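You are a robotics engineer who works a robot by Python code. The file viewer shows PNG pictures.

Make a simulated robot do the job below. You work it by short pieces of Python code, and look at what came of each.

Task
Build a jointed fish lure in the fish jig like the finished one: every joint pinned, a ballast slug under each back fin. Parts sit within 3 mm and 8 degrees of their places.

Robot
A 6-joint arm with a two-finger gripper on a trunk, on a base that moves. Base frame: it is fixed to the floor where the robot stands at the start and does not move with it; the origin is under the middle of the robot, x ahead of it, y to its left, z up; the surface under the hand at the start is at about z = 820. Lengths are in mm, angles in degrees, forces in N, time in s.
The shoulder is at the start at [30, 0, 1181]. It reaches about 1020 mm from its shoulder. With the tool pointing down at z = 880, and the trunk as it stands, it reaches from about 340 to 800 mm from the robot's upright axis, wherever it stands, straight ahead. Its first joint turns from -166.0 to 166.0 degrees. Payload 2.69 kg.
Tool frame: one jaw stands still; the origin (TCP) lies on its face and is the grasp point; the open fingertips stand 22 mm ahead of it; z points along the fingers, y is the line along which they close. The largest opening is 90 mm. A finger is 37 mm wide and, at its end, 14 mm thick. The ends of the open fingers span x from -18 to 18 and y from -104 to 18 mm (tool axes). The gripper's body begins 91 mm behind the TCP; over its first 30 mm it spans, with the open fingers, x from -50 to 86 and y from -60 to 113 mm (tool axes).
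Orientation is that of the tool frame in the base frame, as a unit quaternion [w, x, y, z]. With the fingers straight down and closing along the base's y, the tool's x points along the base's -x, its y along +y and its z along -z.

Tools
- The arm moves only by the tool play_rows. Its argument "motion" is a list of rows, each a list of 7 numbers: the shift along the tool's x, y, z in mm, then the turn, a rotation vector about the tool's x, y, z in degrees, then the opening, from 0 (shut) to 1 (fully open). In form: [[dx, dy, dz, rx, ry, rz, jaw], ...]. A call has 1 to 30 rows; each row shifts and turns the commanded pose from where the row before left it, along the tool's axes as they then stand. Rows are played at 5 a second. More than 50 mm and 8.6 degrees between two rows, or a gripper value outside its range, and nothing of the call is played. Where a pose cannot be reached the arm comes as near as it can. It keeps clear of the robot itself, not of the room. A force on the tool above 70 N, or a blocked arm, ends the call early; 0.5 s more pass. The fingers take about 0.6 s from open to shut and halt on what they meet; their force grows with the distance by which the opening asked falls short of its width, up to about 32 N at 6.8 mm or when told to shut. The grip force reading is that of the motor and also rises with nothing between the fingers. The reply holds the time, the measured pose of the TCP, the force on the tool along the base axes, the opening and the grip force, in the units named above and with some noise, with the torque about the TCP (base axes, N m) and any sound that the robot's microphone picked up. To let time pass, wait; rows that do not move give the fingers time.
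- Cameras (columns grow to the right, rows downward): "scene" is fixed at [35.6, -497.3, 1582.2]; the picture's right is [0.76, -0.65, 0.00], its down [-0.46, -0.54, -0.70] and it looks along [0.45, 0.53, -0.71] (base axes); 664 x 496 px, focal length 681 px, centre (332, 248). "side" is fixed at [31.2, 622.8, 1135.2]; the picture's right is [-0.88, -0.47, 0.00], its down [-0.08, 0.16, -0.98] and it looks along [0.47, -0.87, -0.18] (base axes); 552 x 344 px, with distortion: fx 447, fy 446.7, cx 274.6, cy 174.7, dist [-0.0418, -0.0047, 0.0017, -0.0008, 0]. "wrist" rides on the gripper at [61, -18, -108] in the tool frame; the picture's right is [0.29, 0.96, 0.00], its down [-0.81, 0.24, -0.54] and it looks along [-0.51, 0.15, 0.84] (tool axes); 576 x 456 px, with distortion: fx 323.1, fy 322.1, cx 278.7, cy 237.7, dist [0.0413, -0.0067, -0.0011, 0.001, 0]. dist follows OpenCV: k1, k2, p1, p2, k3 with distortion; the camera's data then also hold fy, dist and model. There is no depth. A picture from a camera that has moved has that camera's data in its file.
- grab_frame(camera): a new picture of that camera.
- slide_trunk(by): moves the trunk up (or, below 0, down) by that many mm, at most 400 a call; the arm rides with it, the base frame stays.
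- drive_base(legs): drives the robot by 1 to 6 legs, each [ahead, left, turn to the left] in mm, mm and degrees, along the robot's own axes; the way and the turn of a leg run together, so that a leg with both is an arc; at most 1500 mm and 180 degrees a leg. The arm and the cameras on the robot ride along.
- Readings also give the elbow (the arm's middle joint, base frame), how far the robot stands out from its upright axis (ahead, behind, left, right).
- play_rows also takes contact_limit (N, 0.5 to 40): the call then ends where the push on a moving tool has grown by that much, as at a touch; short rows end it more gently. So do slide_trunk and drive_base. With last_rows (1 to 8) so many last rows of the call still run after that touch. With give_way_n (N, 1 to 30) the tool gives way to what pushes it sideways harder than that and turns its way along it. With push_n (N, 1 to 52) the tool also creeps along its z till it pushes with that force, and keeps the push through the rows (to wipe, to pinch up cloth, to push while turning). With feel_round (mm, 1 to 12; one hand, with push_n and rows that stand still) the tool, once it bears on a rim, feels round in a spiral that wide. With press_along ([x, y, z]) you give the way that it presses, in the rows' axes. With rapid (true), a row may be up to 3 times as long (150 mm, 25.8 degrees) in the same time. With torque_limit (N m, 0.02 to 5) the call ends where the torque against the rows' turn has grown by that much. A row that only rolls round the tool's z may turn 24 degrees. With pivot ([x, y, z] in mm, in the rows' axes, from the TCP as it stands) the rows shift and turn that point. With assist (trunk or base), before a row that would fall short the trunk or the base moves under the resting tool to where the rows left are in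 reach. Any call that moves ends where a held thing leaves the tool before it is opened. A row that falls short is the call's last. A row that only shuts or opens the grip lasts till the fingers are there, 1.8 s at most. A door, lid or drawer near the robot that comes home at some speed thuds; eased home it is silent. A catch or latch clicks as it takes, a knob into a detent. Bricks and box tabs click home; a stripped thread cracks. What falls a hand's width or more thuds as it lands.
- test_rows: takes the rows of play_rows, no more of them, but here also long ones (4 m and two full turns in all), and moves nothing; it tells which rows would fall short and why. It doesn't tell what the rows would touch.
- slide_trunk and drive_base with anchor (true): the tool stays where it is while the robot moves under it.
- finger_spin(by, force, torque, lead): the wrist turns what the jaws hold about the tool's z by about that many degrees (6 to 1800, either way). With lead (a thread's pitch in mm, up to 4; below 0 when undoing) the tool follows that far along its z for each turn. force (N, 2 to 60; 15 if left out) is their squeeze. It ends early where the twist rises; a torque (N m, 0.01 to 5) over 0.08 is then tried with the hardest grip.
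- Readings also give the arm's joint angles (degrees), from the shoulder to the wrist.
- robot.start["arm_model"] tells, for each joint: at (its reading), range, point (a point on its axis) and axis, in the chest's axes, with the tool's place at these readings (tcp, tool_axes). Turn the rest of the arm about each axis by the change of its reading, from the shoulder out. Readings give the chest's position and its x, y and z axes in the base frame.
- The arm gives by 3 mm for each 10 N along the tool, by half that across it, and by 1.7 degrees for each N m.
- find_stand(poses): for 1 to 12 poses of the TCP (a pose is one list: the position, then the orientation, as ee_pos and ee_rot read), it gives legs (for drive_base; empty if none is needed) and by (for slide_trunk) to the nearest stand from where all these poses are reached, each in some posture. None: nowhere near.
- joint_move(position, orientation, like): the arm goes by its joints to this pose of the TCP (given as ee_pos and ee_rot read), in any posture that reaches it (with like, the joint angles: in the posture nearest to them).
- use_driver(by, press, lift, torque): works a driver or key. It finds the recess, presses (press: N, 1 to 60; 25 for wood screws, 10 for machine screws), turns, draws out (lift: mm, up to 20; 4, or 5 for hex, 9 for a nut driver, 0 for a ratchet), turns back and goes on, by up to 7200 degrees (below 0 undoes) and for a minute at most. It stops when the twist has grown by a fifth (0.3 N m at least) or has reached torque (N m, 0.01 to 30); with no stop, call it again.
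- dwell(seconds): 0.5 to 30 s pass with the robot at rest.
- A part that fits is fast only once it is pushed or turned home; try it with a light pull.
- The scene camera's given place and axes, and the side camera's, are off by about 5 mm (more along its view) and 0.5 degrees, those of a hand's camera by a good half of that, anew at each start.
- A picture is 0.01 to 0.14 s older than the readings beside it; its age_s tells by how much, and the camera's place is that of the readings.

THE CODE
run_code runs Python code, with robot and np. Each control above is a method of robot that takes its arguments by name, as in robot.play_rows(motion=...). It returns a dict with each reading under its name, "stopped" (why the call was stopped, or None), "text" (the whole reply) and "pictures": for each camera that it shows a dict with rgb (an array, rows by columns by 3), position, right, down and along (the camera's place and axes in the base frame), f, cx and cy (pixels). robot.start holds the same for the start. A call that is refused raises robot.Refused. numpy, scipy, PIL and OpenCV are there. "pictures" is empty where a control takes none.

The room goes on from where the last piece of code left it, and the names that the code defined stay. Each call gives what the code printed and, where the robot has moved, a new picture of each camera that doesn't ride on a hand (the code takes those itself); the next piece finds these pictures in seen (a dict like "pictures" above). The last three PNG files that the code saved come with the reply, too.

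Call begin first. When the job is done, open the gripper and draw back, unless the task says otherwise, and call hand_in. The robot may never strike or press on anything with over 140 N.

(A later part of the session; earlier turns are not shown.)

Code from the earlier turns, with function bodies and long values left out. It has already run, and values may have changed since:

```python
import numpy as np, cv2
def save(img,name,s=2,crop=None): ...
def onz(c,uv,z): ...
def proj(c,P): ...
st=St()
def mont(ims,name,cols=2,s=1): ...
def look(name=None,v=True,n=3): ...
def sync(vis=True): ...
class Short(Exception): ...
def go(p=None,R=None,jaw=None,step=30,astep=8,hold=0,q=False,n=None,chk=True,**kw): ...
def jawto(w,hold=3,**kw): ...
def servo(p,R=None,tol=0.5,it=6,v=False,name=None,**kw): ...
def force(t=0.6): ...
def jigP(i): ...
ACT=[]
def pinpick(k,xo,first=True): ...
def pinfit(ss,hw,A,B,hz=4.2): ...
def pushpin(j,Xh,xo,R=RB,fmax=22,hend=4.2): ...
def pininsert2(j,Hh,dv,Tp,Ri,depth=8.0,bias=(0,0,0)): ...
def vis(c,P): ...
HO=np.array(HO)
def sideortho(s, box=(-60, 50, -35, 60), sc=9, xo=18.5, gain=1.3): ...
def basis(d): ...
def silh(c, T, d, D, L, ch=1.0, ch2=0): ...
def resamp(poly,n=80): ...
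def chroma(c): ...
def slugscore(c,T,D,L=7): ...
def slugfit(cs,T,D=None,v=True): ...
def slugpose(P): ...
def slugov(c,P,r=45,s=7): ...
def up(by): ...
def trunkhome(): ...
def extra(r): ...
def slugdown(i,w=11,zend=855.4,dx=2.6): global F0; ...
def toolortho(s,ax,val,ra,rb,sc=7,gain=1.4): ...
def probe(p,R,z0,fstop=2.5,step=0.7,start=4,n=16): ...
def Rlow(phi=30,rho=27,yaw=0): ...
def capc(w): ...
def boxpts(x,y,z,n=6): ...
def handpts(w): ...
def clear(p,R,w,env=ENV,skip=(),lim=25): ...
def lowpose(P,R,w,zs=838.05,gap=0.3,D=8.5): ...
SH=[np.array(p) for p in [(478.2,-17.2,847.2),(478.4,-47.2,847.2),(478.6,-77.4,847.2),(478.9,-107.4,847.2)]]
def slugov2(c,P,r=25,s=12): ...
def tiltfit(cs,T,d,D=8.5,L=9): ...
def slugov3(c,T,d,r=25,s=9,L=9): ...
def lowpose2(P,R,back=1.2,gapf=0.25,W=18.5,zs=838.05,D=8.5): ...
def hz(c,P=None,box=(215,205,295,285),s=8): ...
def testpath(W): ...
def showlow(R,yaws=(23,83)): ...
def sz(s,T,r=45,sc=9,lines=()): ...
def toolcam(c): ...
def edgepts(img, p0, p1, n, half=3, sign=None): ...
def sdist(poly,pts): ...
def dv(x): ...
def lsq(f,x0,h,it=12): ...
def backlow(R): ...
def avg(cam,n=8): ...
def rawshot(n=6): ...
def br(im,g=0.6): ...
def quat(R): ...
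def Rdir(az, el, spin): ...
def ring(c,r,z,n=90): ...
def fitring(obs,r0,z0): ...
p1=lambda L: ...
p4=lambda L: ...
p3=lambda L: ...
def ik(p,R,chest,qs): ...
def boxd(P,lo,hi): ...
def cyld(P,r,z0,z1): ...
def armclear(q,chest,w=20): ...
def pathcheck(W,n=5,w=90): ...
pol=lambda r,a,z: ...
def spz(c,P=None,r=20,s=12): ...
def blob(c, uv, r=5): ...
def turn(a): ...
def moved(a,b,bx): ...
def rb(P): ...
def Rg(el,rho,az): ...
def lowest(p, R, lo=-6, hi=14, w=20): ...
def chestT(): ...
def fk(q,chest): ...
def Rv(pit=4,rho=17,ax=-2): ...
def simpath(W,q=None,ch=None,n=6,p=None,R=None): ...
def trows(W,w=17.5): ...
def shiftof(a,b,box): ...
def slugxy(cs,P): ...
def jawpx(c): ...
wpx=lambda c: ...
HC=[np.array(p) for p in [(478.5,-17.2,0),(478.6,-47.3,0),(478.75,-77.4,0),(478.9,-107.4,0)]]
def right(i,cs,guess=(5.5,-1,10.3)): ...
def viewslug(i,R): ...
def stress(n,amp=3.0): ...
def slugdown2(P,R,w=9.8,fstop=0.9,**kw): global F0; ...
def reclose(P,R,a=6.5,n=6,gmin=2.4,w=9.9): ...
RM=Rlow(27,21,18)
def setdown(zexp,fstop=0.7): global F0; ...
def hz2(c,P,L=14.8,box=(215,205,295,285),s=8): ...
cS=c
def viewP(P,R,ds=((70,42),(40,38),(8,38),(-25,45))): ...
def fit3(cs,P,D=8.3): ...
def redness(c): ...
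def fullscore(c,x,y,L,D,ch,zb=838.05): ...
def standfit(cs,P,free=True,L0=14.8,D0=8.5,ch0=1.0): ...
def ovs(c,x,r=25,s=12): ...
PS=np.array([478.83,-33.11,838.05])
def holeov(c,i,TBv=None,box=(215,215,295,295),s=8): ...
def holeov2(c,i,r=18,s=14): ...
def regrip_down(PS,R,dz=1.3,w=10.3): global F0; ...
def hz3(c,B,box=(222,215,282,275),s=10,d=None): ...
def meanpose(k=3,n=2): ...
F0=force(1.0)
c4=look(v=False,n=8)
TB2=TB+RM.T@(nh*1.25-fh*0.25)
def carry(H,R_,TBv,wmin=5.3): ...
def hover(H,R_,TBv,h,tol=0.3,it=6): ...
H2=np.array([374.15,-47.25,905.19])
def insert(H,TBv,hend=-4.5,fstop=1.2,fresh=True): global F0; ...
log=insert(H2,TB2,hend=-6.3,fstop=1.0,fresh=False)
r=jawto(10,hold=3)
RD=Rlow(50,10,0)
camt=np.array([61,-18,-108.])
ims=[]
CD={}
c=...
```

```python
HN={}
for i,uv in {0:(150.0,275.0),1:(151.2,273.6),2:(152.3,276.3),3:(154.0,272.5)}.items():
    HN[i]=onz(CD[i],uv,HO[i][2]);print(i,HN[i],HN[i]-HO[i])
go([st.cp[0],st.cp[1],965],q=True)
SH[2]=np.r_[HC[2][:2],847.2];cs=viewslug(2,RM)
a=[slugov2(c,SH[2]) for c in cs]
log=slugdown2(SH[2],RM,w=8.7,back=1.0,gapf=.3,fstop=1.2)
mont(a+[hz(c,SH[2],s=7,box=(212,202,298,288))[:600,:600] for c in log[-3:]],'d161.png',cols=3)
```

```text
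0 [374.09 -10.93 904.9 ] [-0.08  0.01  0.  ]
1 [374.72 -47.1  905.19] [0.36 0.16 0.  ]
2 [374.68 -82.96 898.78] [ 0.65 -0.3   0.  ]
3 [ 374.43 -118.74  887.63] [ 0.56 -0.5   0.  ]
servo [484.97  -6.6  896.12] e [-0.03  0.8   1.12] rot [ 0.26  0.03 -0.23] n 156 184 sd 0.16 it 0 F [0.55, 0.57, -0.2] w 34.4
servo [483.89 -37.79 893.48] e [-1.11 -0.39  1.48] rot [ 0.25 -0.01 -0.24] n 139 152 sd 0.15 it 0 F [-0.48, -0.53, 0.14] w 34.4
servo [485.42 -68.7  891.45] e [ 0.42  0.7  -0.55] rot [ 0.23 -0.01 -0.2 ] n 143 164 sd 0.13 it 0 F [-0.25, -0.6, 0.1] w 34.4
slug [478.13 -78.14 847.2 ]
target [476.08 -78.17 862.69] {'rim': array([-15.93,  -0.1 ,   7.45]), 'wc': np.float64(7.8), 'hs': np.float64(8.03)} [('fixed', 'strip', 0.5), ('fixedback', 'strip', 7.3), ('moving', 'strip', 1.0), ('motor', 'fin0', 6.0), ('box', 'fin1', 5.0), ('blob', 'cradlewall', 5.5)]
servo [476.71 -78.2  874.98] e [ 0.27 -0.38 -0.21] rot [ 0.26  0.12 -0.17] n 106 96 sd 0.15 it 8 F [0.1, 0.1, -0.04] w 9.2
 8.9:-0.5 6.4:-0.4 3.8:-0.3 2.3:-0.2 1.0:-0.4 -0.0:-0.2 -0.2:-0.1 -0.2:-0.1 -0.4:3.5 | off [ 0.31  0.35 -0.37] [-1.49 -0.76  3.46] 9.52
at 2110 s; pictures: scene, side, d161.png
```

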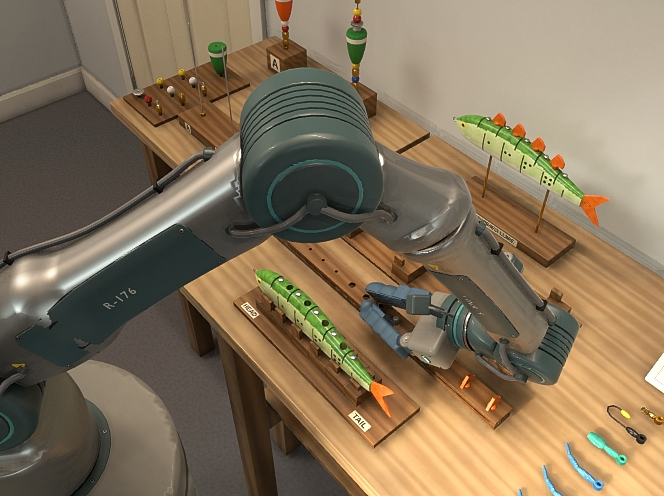

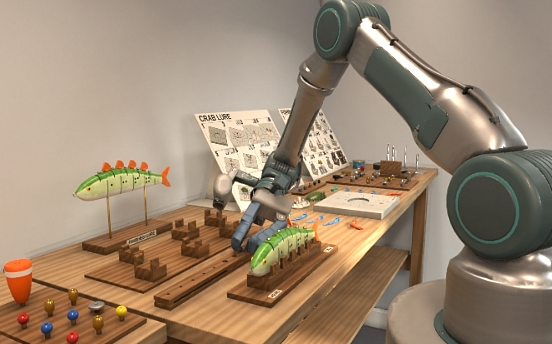

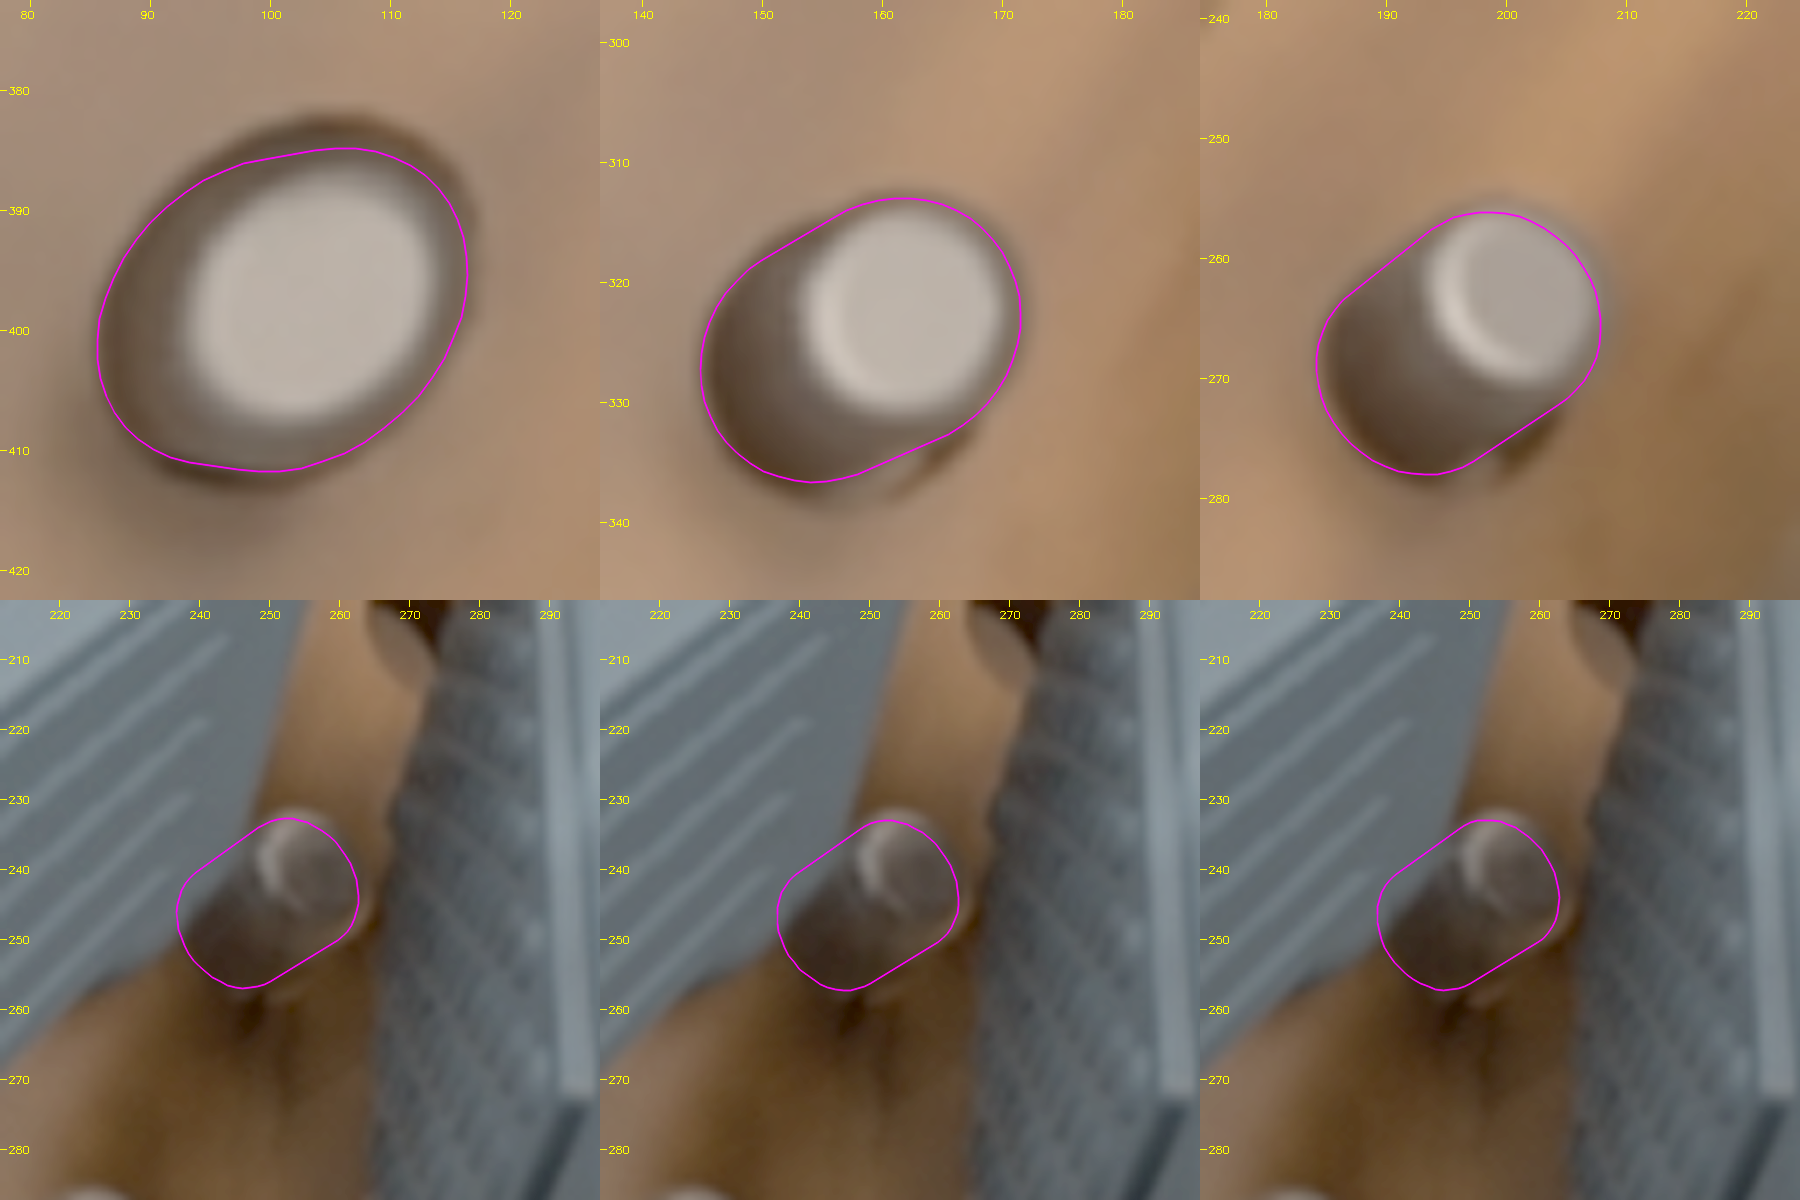

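```python
up(-0.4);print(force(0.6)-F0)
r=jawto(4.3,hold=1);c=look(v=False);print(c['tcp'],wpx(c),r['gripper_width'],r['grip_force'],r['stopped']);TP0=c['tcp'].copy();log=[c]
if 5.5<r['gripper_width']<8 and r['grip_force']>8:
    for s in (3,4,3):
        up(s);c=look(v=False,n=2);log.append(c);print(c['tcp']-TP0,wpx(c),st.last['gripper_width'],st.last['grip_force'],st.last['contact_force'])
mont([hz(c) for c in log],'d162.png',cols=2)
```

```text
[-1.4  -1.1   3.34]
 t 2111.8 p [476.7 -78.4 861.9] err [ 0.13 -0.39  0.82] rerr [ 0.01 -0.02 -0.06] F [-0.2, 1.2, 4.7] w 6.3 g 26.2 stop None 
[476.6  -77.59 862.28] 6.7 6.3 26.2 None
[-0.48 -0.16  2.79] 8.14 0.0 13.1 [0.2, 1.1, 1.5]
up stopped the held thing left the tool; the commanded pose is now the measured one
Traceback (most recent call last):
  File "code191", line 5, in <module>
    up(s);c=look(v=False,n=2);log.append(c);print(c['tcp']-TP0,wpx(c),st.last['gripper_width'],st.last['grip_force'],st.last['contact_force'])
    ~~^^^
  File "code102", line 6, in up
    print('up stopped',r['stopped']);sync();raise Short('trunk')
                                            ^^^^^^^^^^^^^^^^^^^^
Short: trunk
at 2114 s; pictures: scene, side
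```

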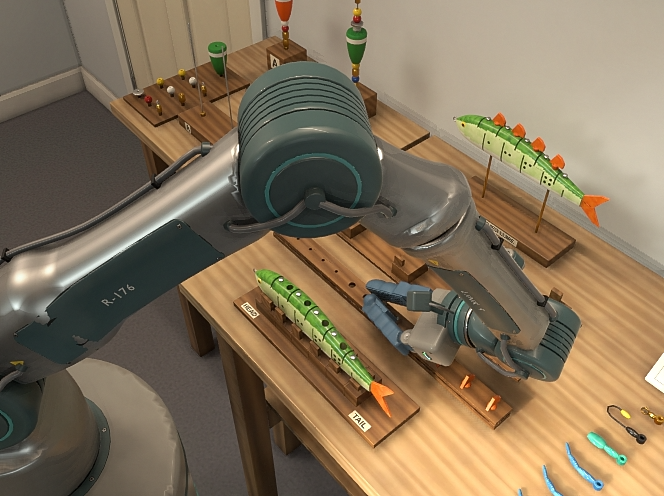

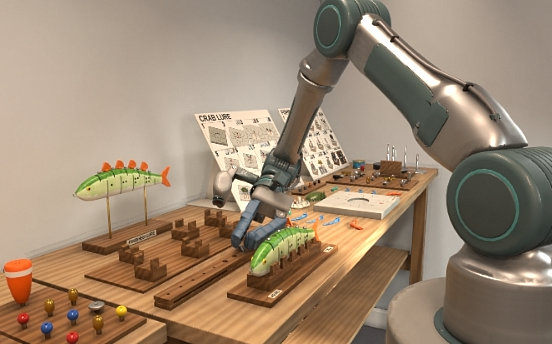

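```python
c=look(v=False);a=[hz(log[0]),hz(log[1]),hz(c)];up(12);sync();trunkhome();cs=viewslug(2,RM)
mont([x[:600,:600] for x in a]+[slugov2(c,SH[2]) for c in cs],'v163.png',cols=3)
```

```text
servo [484.5   -7.11 894.13] e [-0.5   0.29 -0.87] rot [ 0.23 -0.31 -0.06] n 142 168 sd 0.15 it 0 F [-0.21, 0.44, -0.63] w 34.9
servo [486.   -39.2  893.22] e [ 1.   -1.8   1.22] rot [ 0.14 -0.32 -0.1 ] n 152 150 sd 0.15 it 0 F [-0.02, -1.1, 0.05] w 34.9
servo [485.62 -70.29 892.16] e [ 0.62 -0.89  0.16] rot [ 0.2  -0.32 -0.02] n 124 158 sd 0.14 it 0 F [-0.16, -0.45, -0.28] w 34.9
slug [483.48 -77.75 847.2 ]
at 2121 s; pictures: scene, side, v163.png
```

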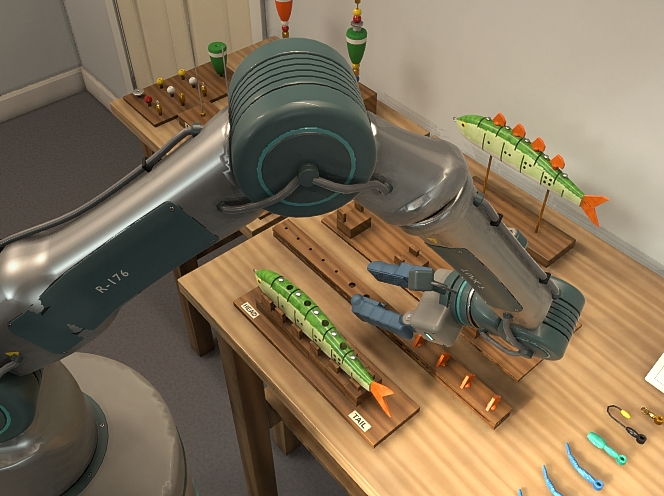

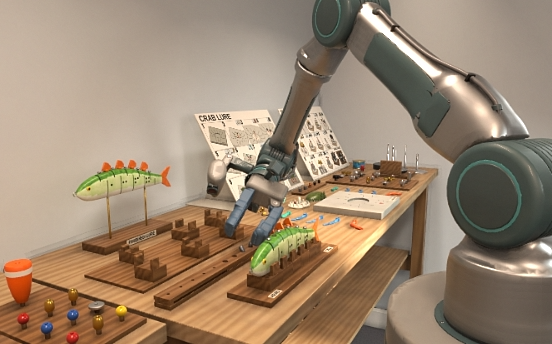

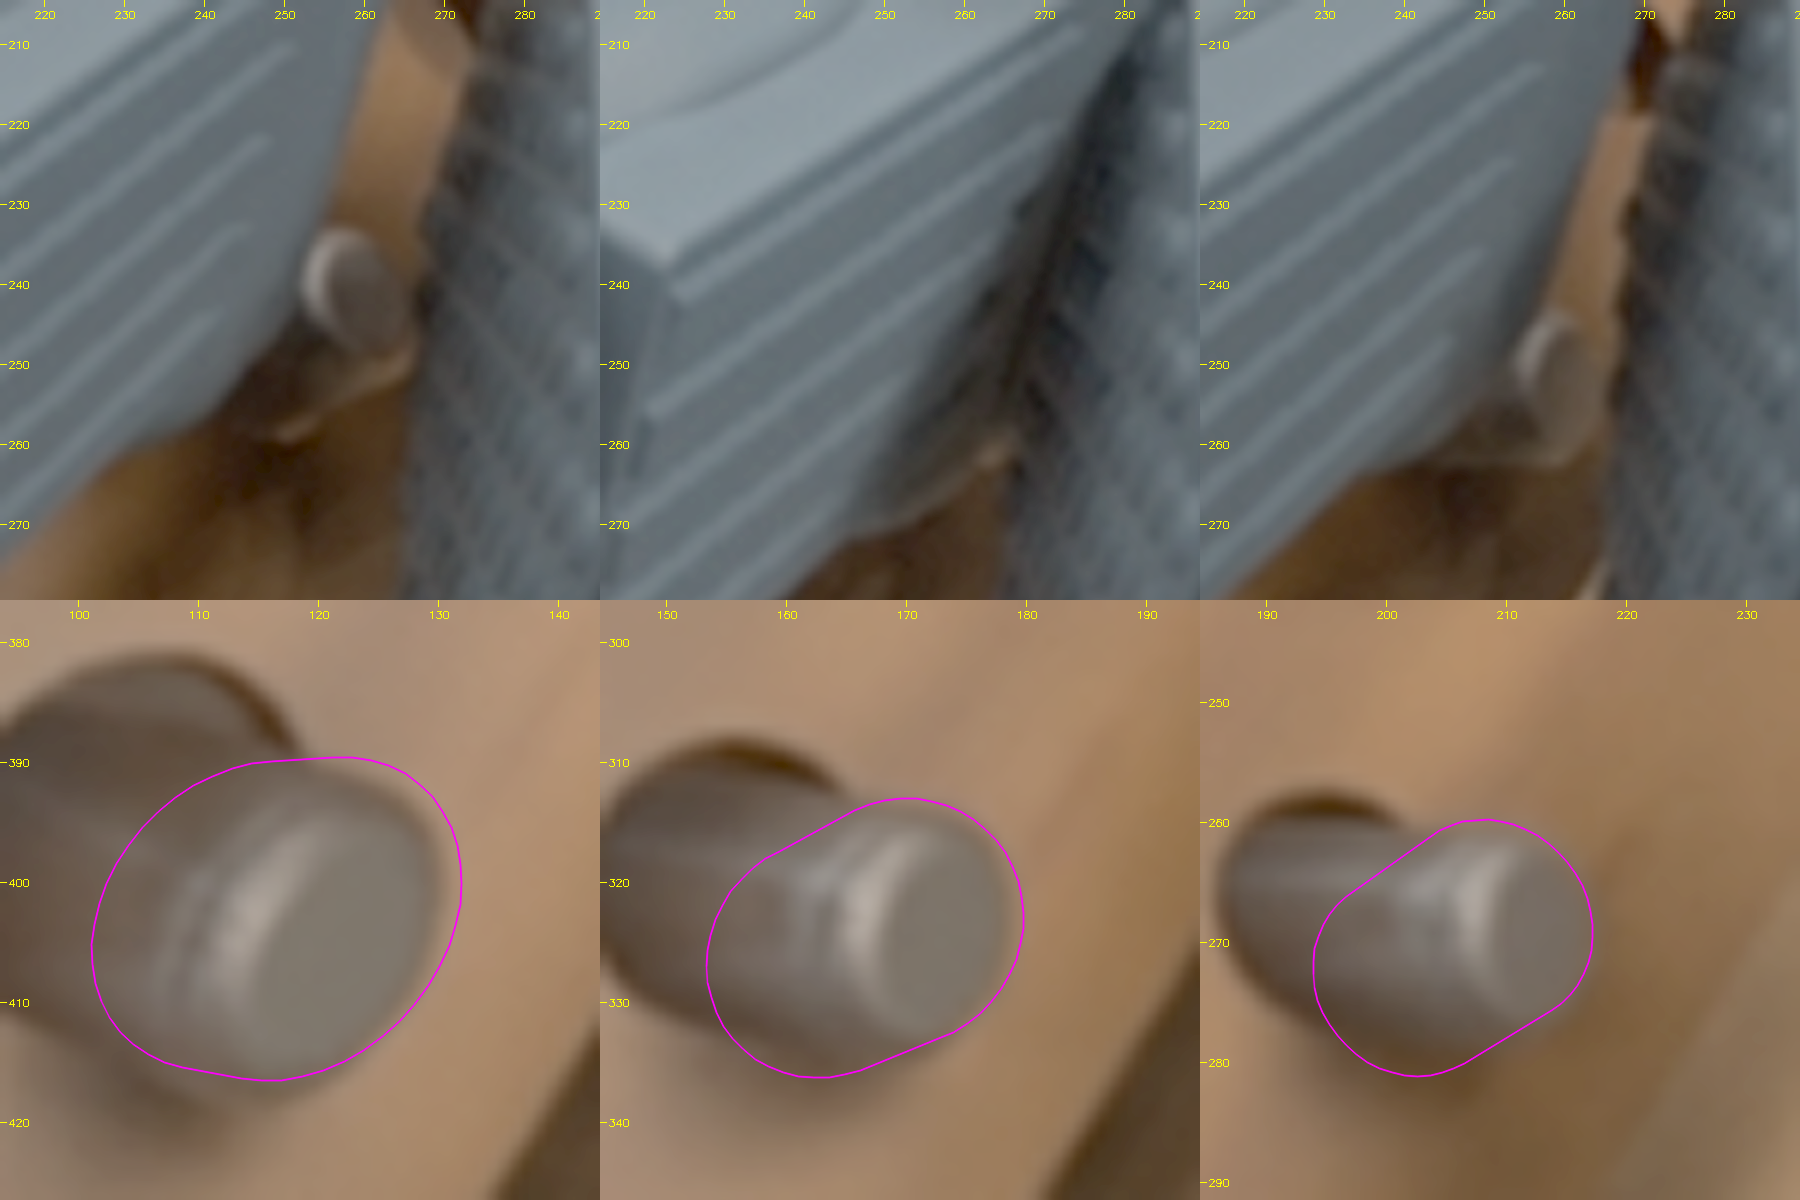

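```python
right(2,cs)
SH[2]=np.r_[HC[2][:2],847.2];cs=viewslug(2,RM)
mont([slugov2(c,SH[2]) for c in cs],'v164.png',cols=3)
```

```text
top [483.43 -78.79 848.38] lean dir -16.485859206156075 4.8811676297045
[('fixed', 'strip', 2.0)]
servo [491.21 -80.85 875.61] e [-0.48  0.38 -0.39] rot [0.1  0.3  0.02] n 4 12 sd 0.26 it 0 F [0.25, 0.01, -0.38] w 30.1
servo [491.83 -81.69 861.84] e [ 0.13 -0.46 -0.16] rot [0.1  0.31 0.06] n 6 6 sd 0.26 it 0 F [0.24, 0.29, -0.16] w 30.1
10 10.38 [-0.03 -0.23  0.21] None
8.0 7.98 [-0.15  0.    0.37] None
6.5 6.71 [-0.28  0.1  -0.03] None
5.0 4.49 [ 0.34 -0.39  0.54] None
4.0 4.56 [-0.25 -0.02  0.68] None
servo [484.82  -8.05 894.94] e [-0.18 -0.65 -0.06] rot [0.33 0.08 0.28] n 149 174 sd 0.16 it 0 F [-0.13, 0.16, -0.07] w 34.6
servo [484.64 -38.07 892.19] e [-0.36 -0.67  0.19] rot [ 0.15 -0.24  0.22] n 137 144 sd 0.15 it 0 F [-0.16, -0.88, 0.13] w 34.6
servo [485.5  -69.87 893.16] e [ 0.5  -0.47  1.16] rot [ 0.09 -0.23  0.24] n 142 167 sd 0.13 it 0 F [0.14, -0.36, 0.29] w 34.6
slug [478.29 -78.09 847.2 ]
at 2155 s; pictures: scene, side, right2_2145.png, v164.png
```

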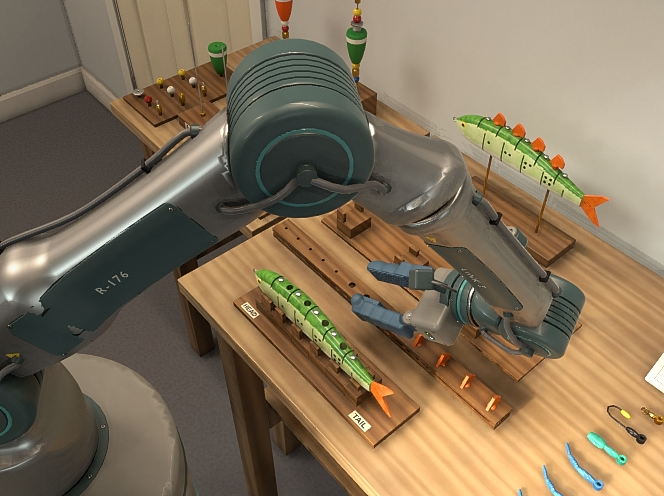

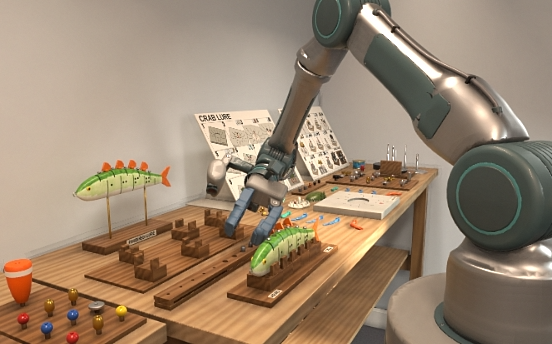

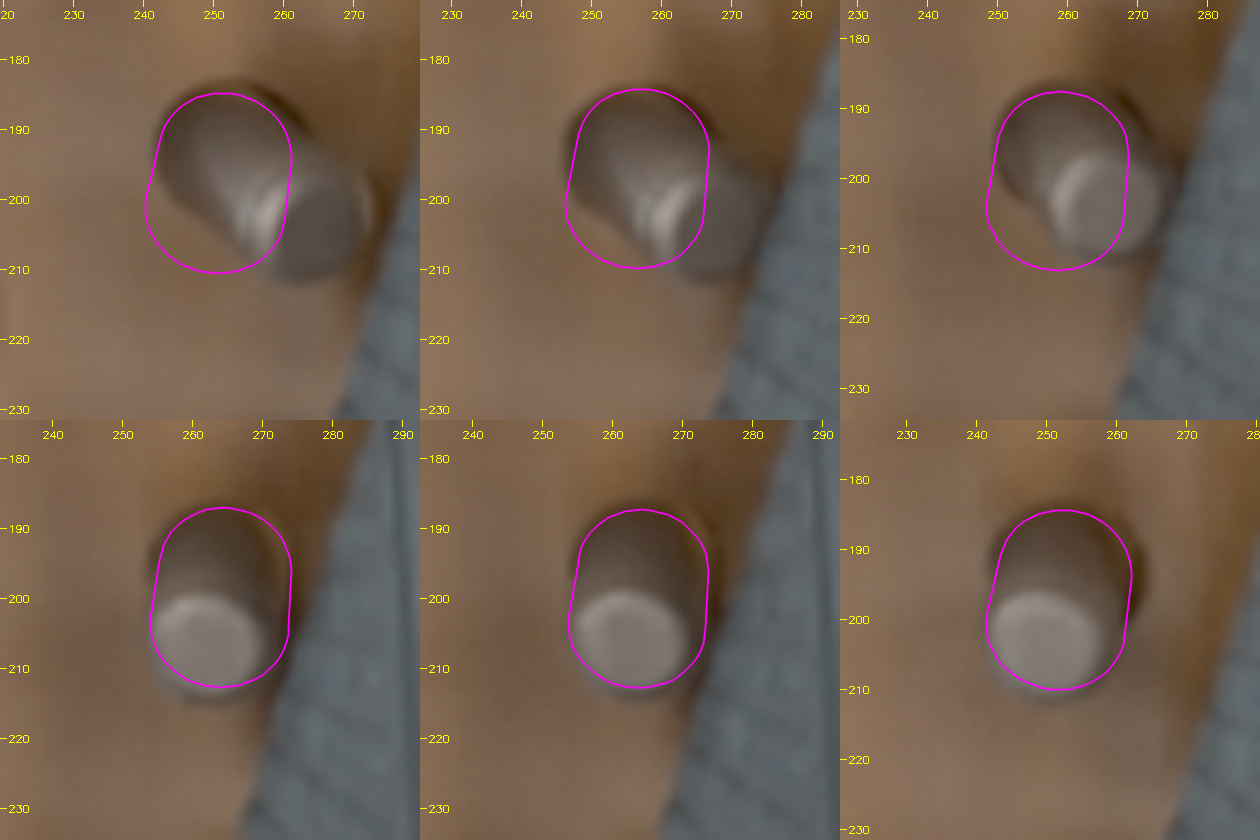

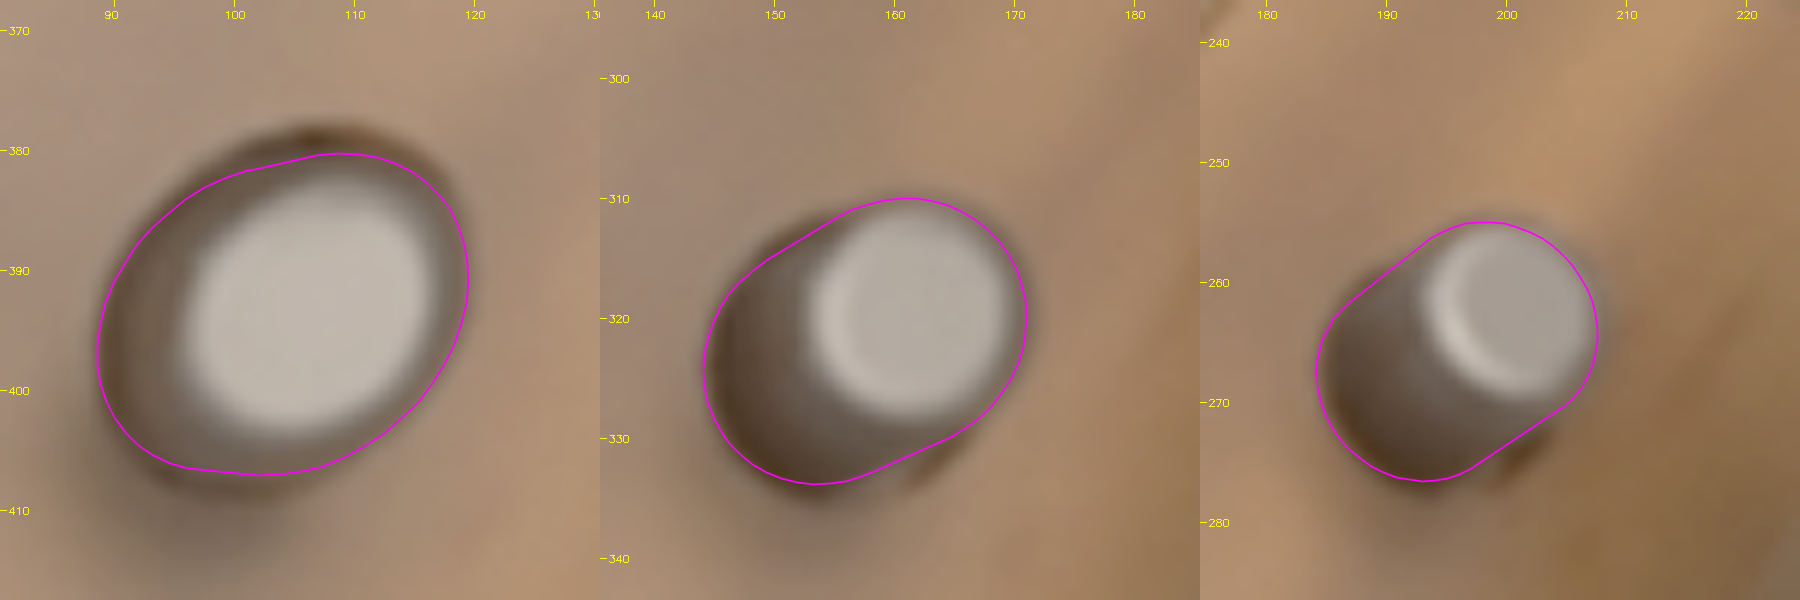

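```python
def setjaw(w,tol=0.2,it=8):
    a=w+0.3
    for k in range(it):
        jawto(w+6,hold=1,q=True);jawto(a,hold=2,q=True);m=np.mean([st.last['gripper_width']]+[robot.dwell(seconds=0.5)['gripper_width'] for j in range(2)])
        if abs(m-w)<tol: break
        a+=0.3*(w-m)
    print('jaw',round(m,2),'asked',round(a,2),'tries',k+1);return m
def nudge(dp):
    c=look(v=False,n=2);st.cp=c['tcp'].copy();go(st.cp+dp,hold=2,q=True,contact_limit=3)
def slugdown3(P,R,w=8.2,offn=-0.3):
    global F0
    t,info=lowpose2(P,R,back=1.0,gapf=.3);nh=R[:,1].copy();nh[2]=0;nh/=np.linalg.norm(nh);t=t+nh*offn;print('target',t,clear(t,R,w,lim=8));zend=t[2]
    go([st.cp[0],st.cp[1],max(st.cp[2],t[2]+22)],q=True);setjaw(w);go(t+[0,0,22],R,q=True)
    c=servo(t+[0.2,0.1,12.5],R,tol=(0.4,0.5,0.9),contact_limit=4,it=10)
    F0=force(2.0);z=c['tcp'][2];log=[c];s='';fixed=False
    while z>zend-1.8:
        step=3 if z>zend+6 else (1.3 if z>zend+1.5 else 0.5);up(-step);z-=step;F=force(0.5 if step>1 else 1.0)-F0;c=look(v=False);log.append(c);z=0.5*(z+c['tcp'][2])
        s+=' %.1f:%.1f'%(c['tcp'][2]-zend,F[2])
        if F[2]>1.2 or np.linalg.norm(F)>1.8: break
        if z<zend+4 and not fixed:
            fixed=True
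            for k in range(4):
                c=look(v=False,n=4);e=c['tcp']-t;e[2]=0;s+=' (%.2f %.2f)'%tuple(e[:2])
                if np.abs(e).max()<0.3: break
                nudge(-0.7*e)
    print(s,'| off',c['tcp']-t,'along',round((c['tcp']-t)@nh,2),F,st.last['gripper_width'])
    return log
log=slugdown3(SH[2],RM)
mont([hz(c,SH[2]) for c in log[-3:]],'d165.png',cols=3)
```

```text
target [475.96 -78.22 862.69] [('fixed', 'strip', 0.5), ('fixedback', 'strip', 7.3), ('moving', 'strip', 1.1), ('motor', 'fin0', 6.1), ('box', 'fin1', 4.9), ('blob', 'cradlewall', 5.5)]
jaw 8.1 asked 8.5 tries 1
servo [476.36 -78.1  875.36] e [0.19 0.03 0.17] rot [ 0.11 -0.14  0.19] n 113 97 sd 0.15 it 2 F [0.37, -0.1, 0.13] w 8.1
 9.6:0.2 7.0:0.2 3.9:-0.1 (-0.57 -0.35) (0.38 -0.39) (-0.17 1.02) (-0.34 -0.90) 2.5:0.4 1.3:0.6 1.3:0.3 0.4:0.1 0.1:0.6 0.2:0.6 -0.8:1.4 | off [-0.41  0.04 -0.81] along -0.38 [0.5  0.28 1.42] 8.1
at 2181 s; pictures: scene, side, d165.png
```

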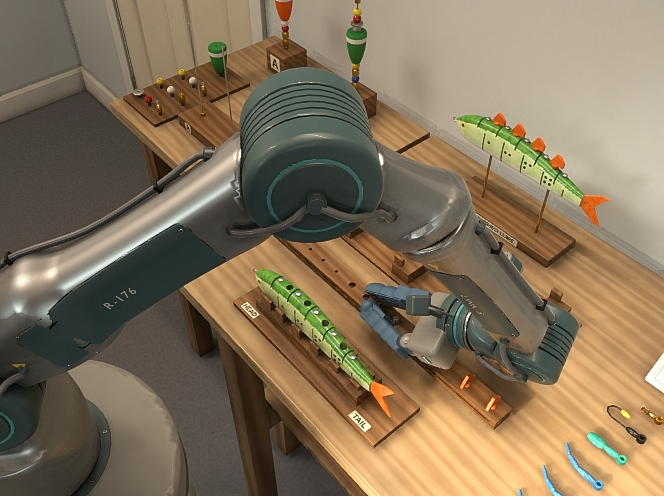

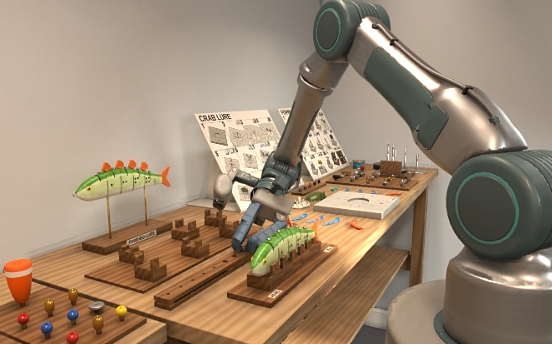

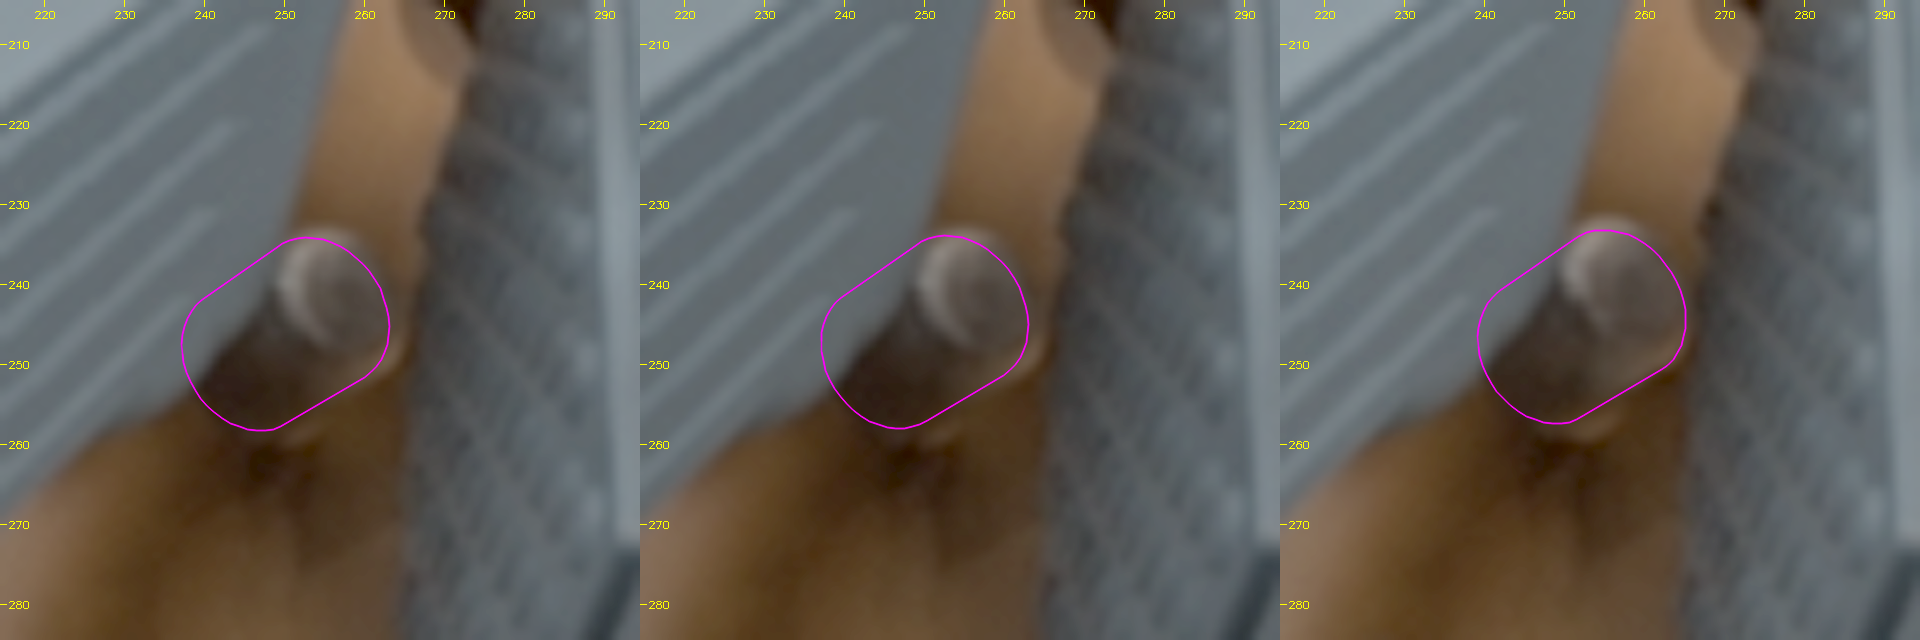

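```python
up(-0.6);print(force(0.6)-F0,st.last['gripper_width'])
r=jawto(4.4,hold=1);c=look(v=False);print(c['tcp'],wpx(c),r['gripper_width'],r['grip_force'],r['stopped']);TP0=c['tcp'].copy();log=[c]
save(hz(c,SH[2]),'d166.png',1)
```

```text
[0.78 0.14 1.21] 8.1
 t 2182.9 p [476.5 -78.  862.7] err [0.64 0.43 1.62] rerr [0.15 0.18 0.29] F [-2.8, 0.1, 1.9] w 6.3 g 20.6 stop None 
[476.1  -78.17 861.88] 6.85 6.3 20.6 None
at 2183 s; pictures: scene, side, d166.png
```

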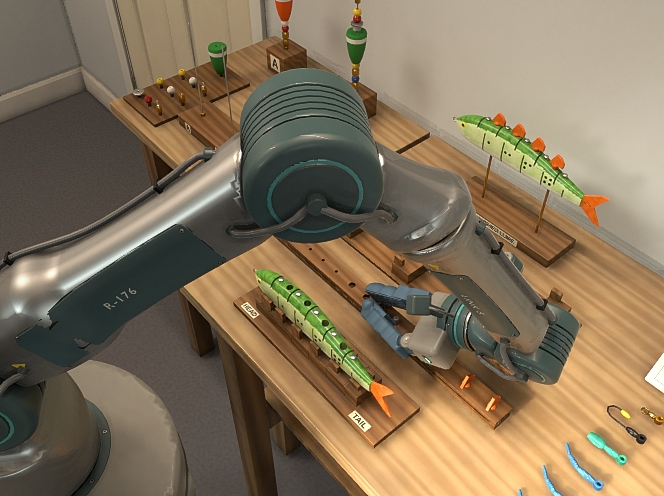

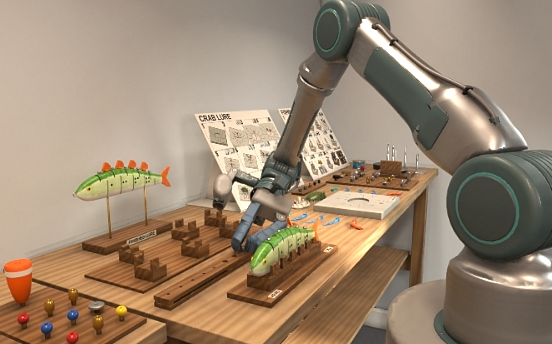

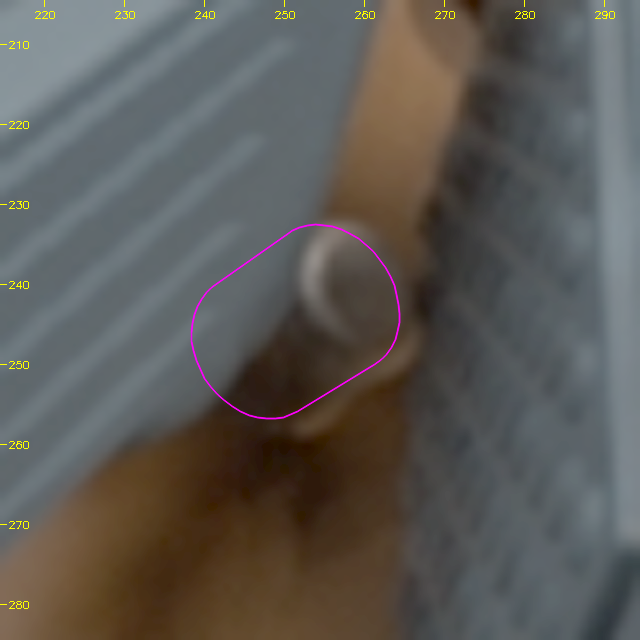

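```python
def liftstand(TP0,dy=15.5):
    log=[]
    for s in (3,3,3.3):
        up(s);c=look(v=False,n=2);log.append(c);print(c['tcp']-TP0,st.last['gripper_width'],st.last['grip_force'],st.last['contact_force'])
        if st.last['gripper_width']<5.2: raise Short('lost')
    st.cp=c['tcp'].copy();go([TP0[0]+0.4,TP0[1]+dy,TP0[2]+8.7],n=4,hold=1)
    if st.last['gripper_width']<5.2: raise Short('lost')
    return log+setdown(TP0[2]+5.8)
log=liftstand(TP0)
mont([hz(c) for c in (log[2],log[3],log[-1])],'d167.png',cols=3)
```

```text
[-0.22  0.    2.13] 6.3 20.3 [-0.6, -0.7, 1.1]
[-0.43 -0.21  4.76] 6.3 20.7 [-0.2, -0.4, 0.1]
[0.13 0.68 8.08] 6.3 20.1 [1.0, -0.8, 0.2]
 t 2186.3 p [477.8 -63.8 870.5] err [ 1.3  -1.13 -0.08] rerr [0.05 0.06 0.29] F [0.3, 0.4, -0.6] w 6.3 g 19.9 stop None 
 1.8:-0.1 1.4:0.3 1.2:-0.2 1.2:0.0 -0.0:0.6 -0.0:0.7 [-0.46  0.23  0.72] 6.3 20.2 [476.35 -63.23 867.64]
at 2194 s; pictures: scene, side, d167.png
```

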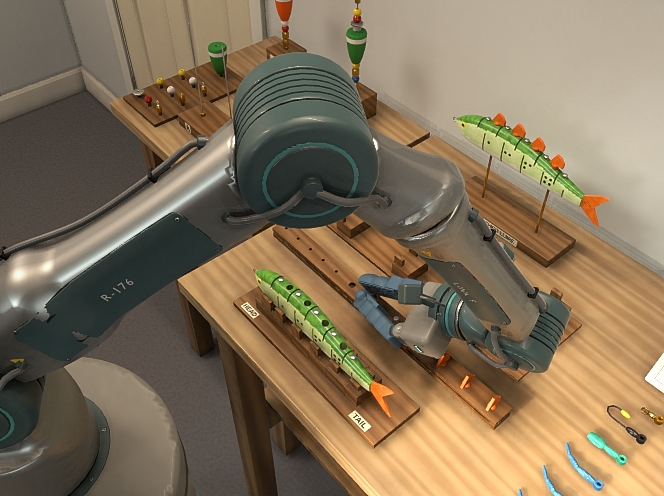

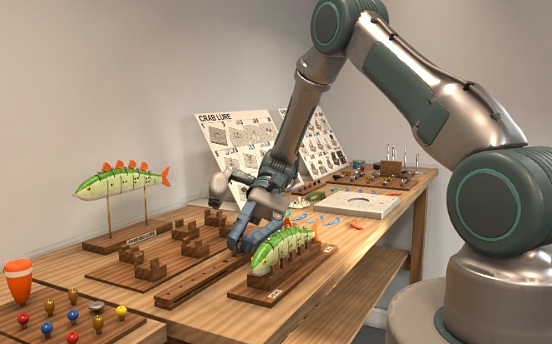

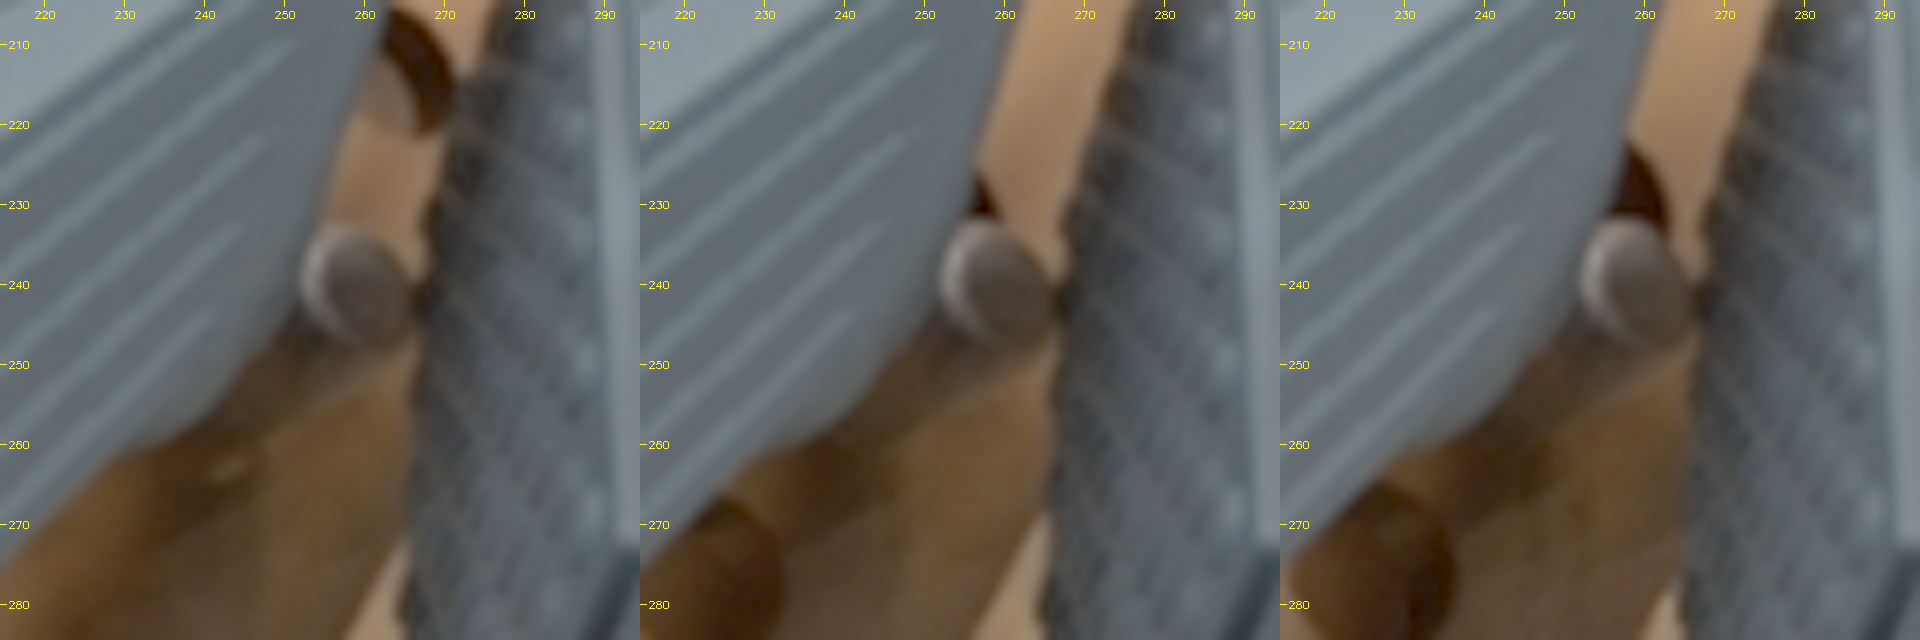

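```python
def openstand(log,R):
    ZT=log[-1]['tcp'].copy();PS=ZT+(R@RM.T)@np.array([2.46,0.27,0]);PS[2]=838.05
    r=jawto(10.8,hold=2);c0=look(v=False,n=8);print('opened',c0['tcp']-ZT)
    return PS,c0
def toregrip(PS,R):
    t=PS-(R@RM.T)@(np.array([478.83,-33.11,838.05])-np.array([477.05,-33.0,866.3]))
    for k in range(6):
        c=look(v=False,n=4);e=c['tcp']-t;print(e)
        if np.abs(e[:2]).max()<0.3 and abs(e[2])<0.35: break
        nudge(-0.7*e)
    return t,look(v=False,n=8)
PS3,c0=openstand(log,RM);t,c1=toregrip(PS3,RM)
mont([hz3(cS,PS),hz3(c0,PS3),hz3(c1,PS3)],'d168.png',cols=3)
```

```text
t 2195.0 p [477.3 -63.5 867.2] err [ 0.8  -0.83  0.12] rerr [ 0.   -0.02  0.24] F [-0.2, -0.7, 0.5] w 10.5 g 0.1 stop None 
opened [ 0.25  0.41 -0.18]
[-0.52  0.04  1.18]
[ 0.01 -0.66 -0.15]
[ 0.52 -0.05  0.69]
[ 0.26 -0.25  0.39]
[-0.36  1.12  0.05]
[ 0.    0.04 -0.35]
at 2200 s; pictures: scene, side, d168.png
```

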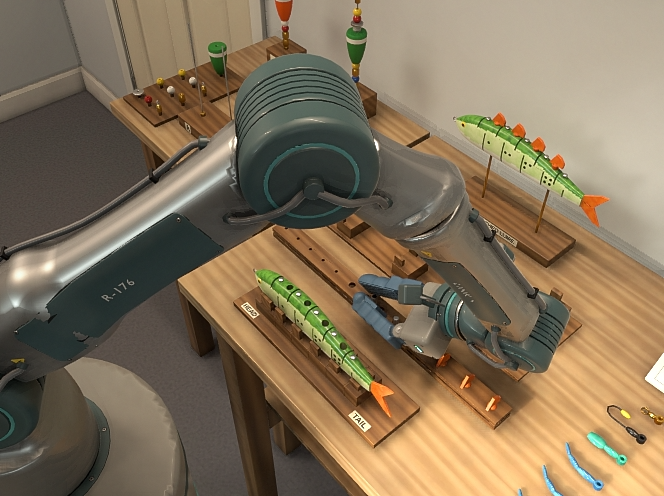

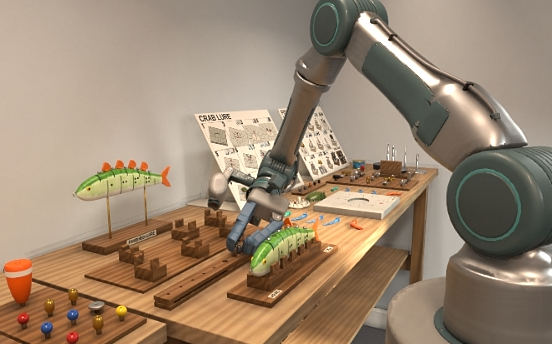

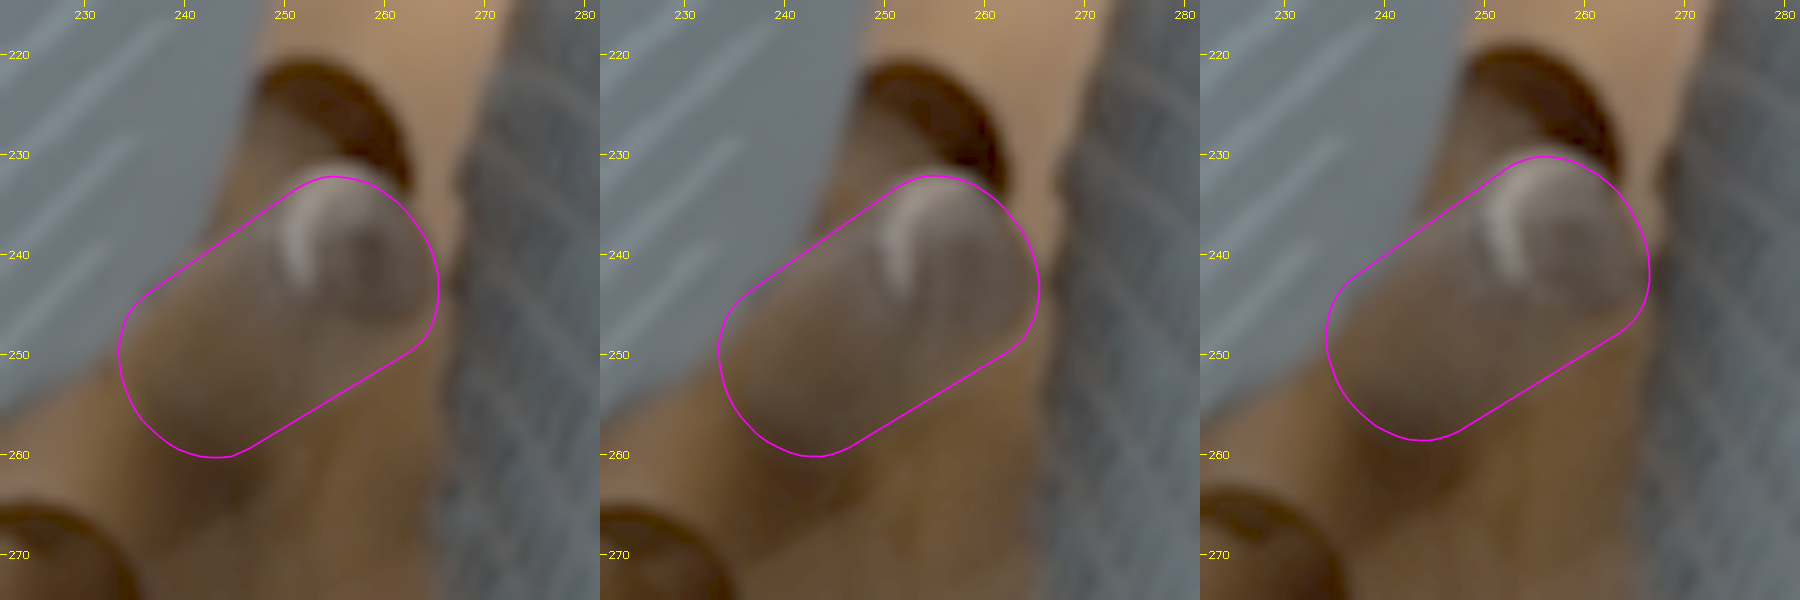

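```python
def regrip(R):
    F0=force(0.6);r=jawto(4.5,hold=1);c2=look(v=False,n=4);print(c2['tcp']-t,force(0.5)-F0)
    up(3);c3=look(v=False,n=6);st.cp=c3['tcp'].copy();st.cR=R.copy();stress(12);c5=look(v=False,n=8);return c2,c3,c5
cr=regrip(RM)
mont([hz3(c,c['tcp']+c['tR']@TB2) for c in (c4,cr[1],cr[2])],'d169.png',cols=3)
```

```text
t 2201.4 p [478.9 -64.4 866.9] err [ 1.88 -1.67  0.73] rerr [0.11 0.23 0.21] F [-0.7, -0.7, 0.9] w 6.8 g 25.6 stop None 
[ 0.61 -0.41 -0.29] [-0.54 -0.1   0.94]
t 9 [24.6, 24.9, 24.9, 24.4, 24.4, 24.9, 24.7, 25.0, 24.9, 24.6, 25.1, 24.4]
at 2211 s; pictures: scene, side, d169.png
```

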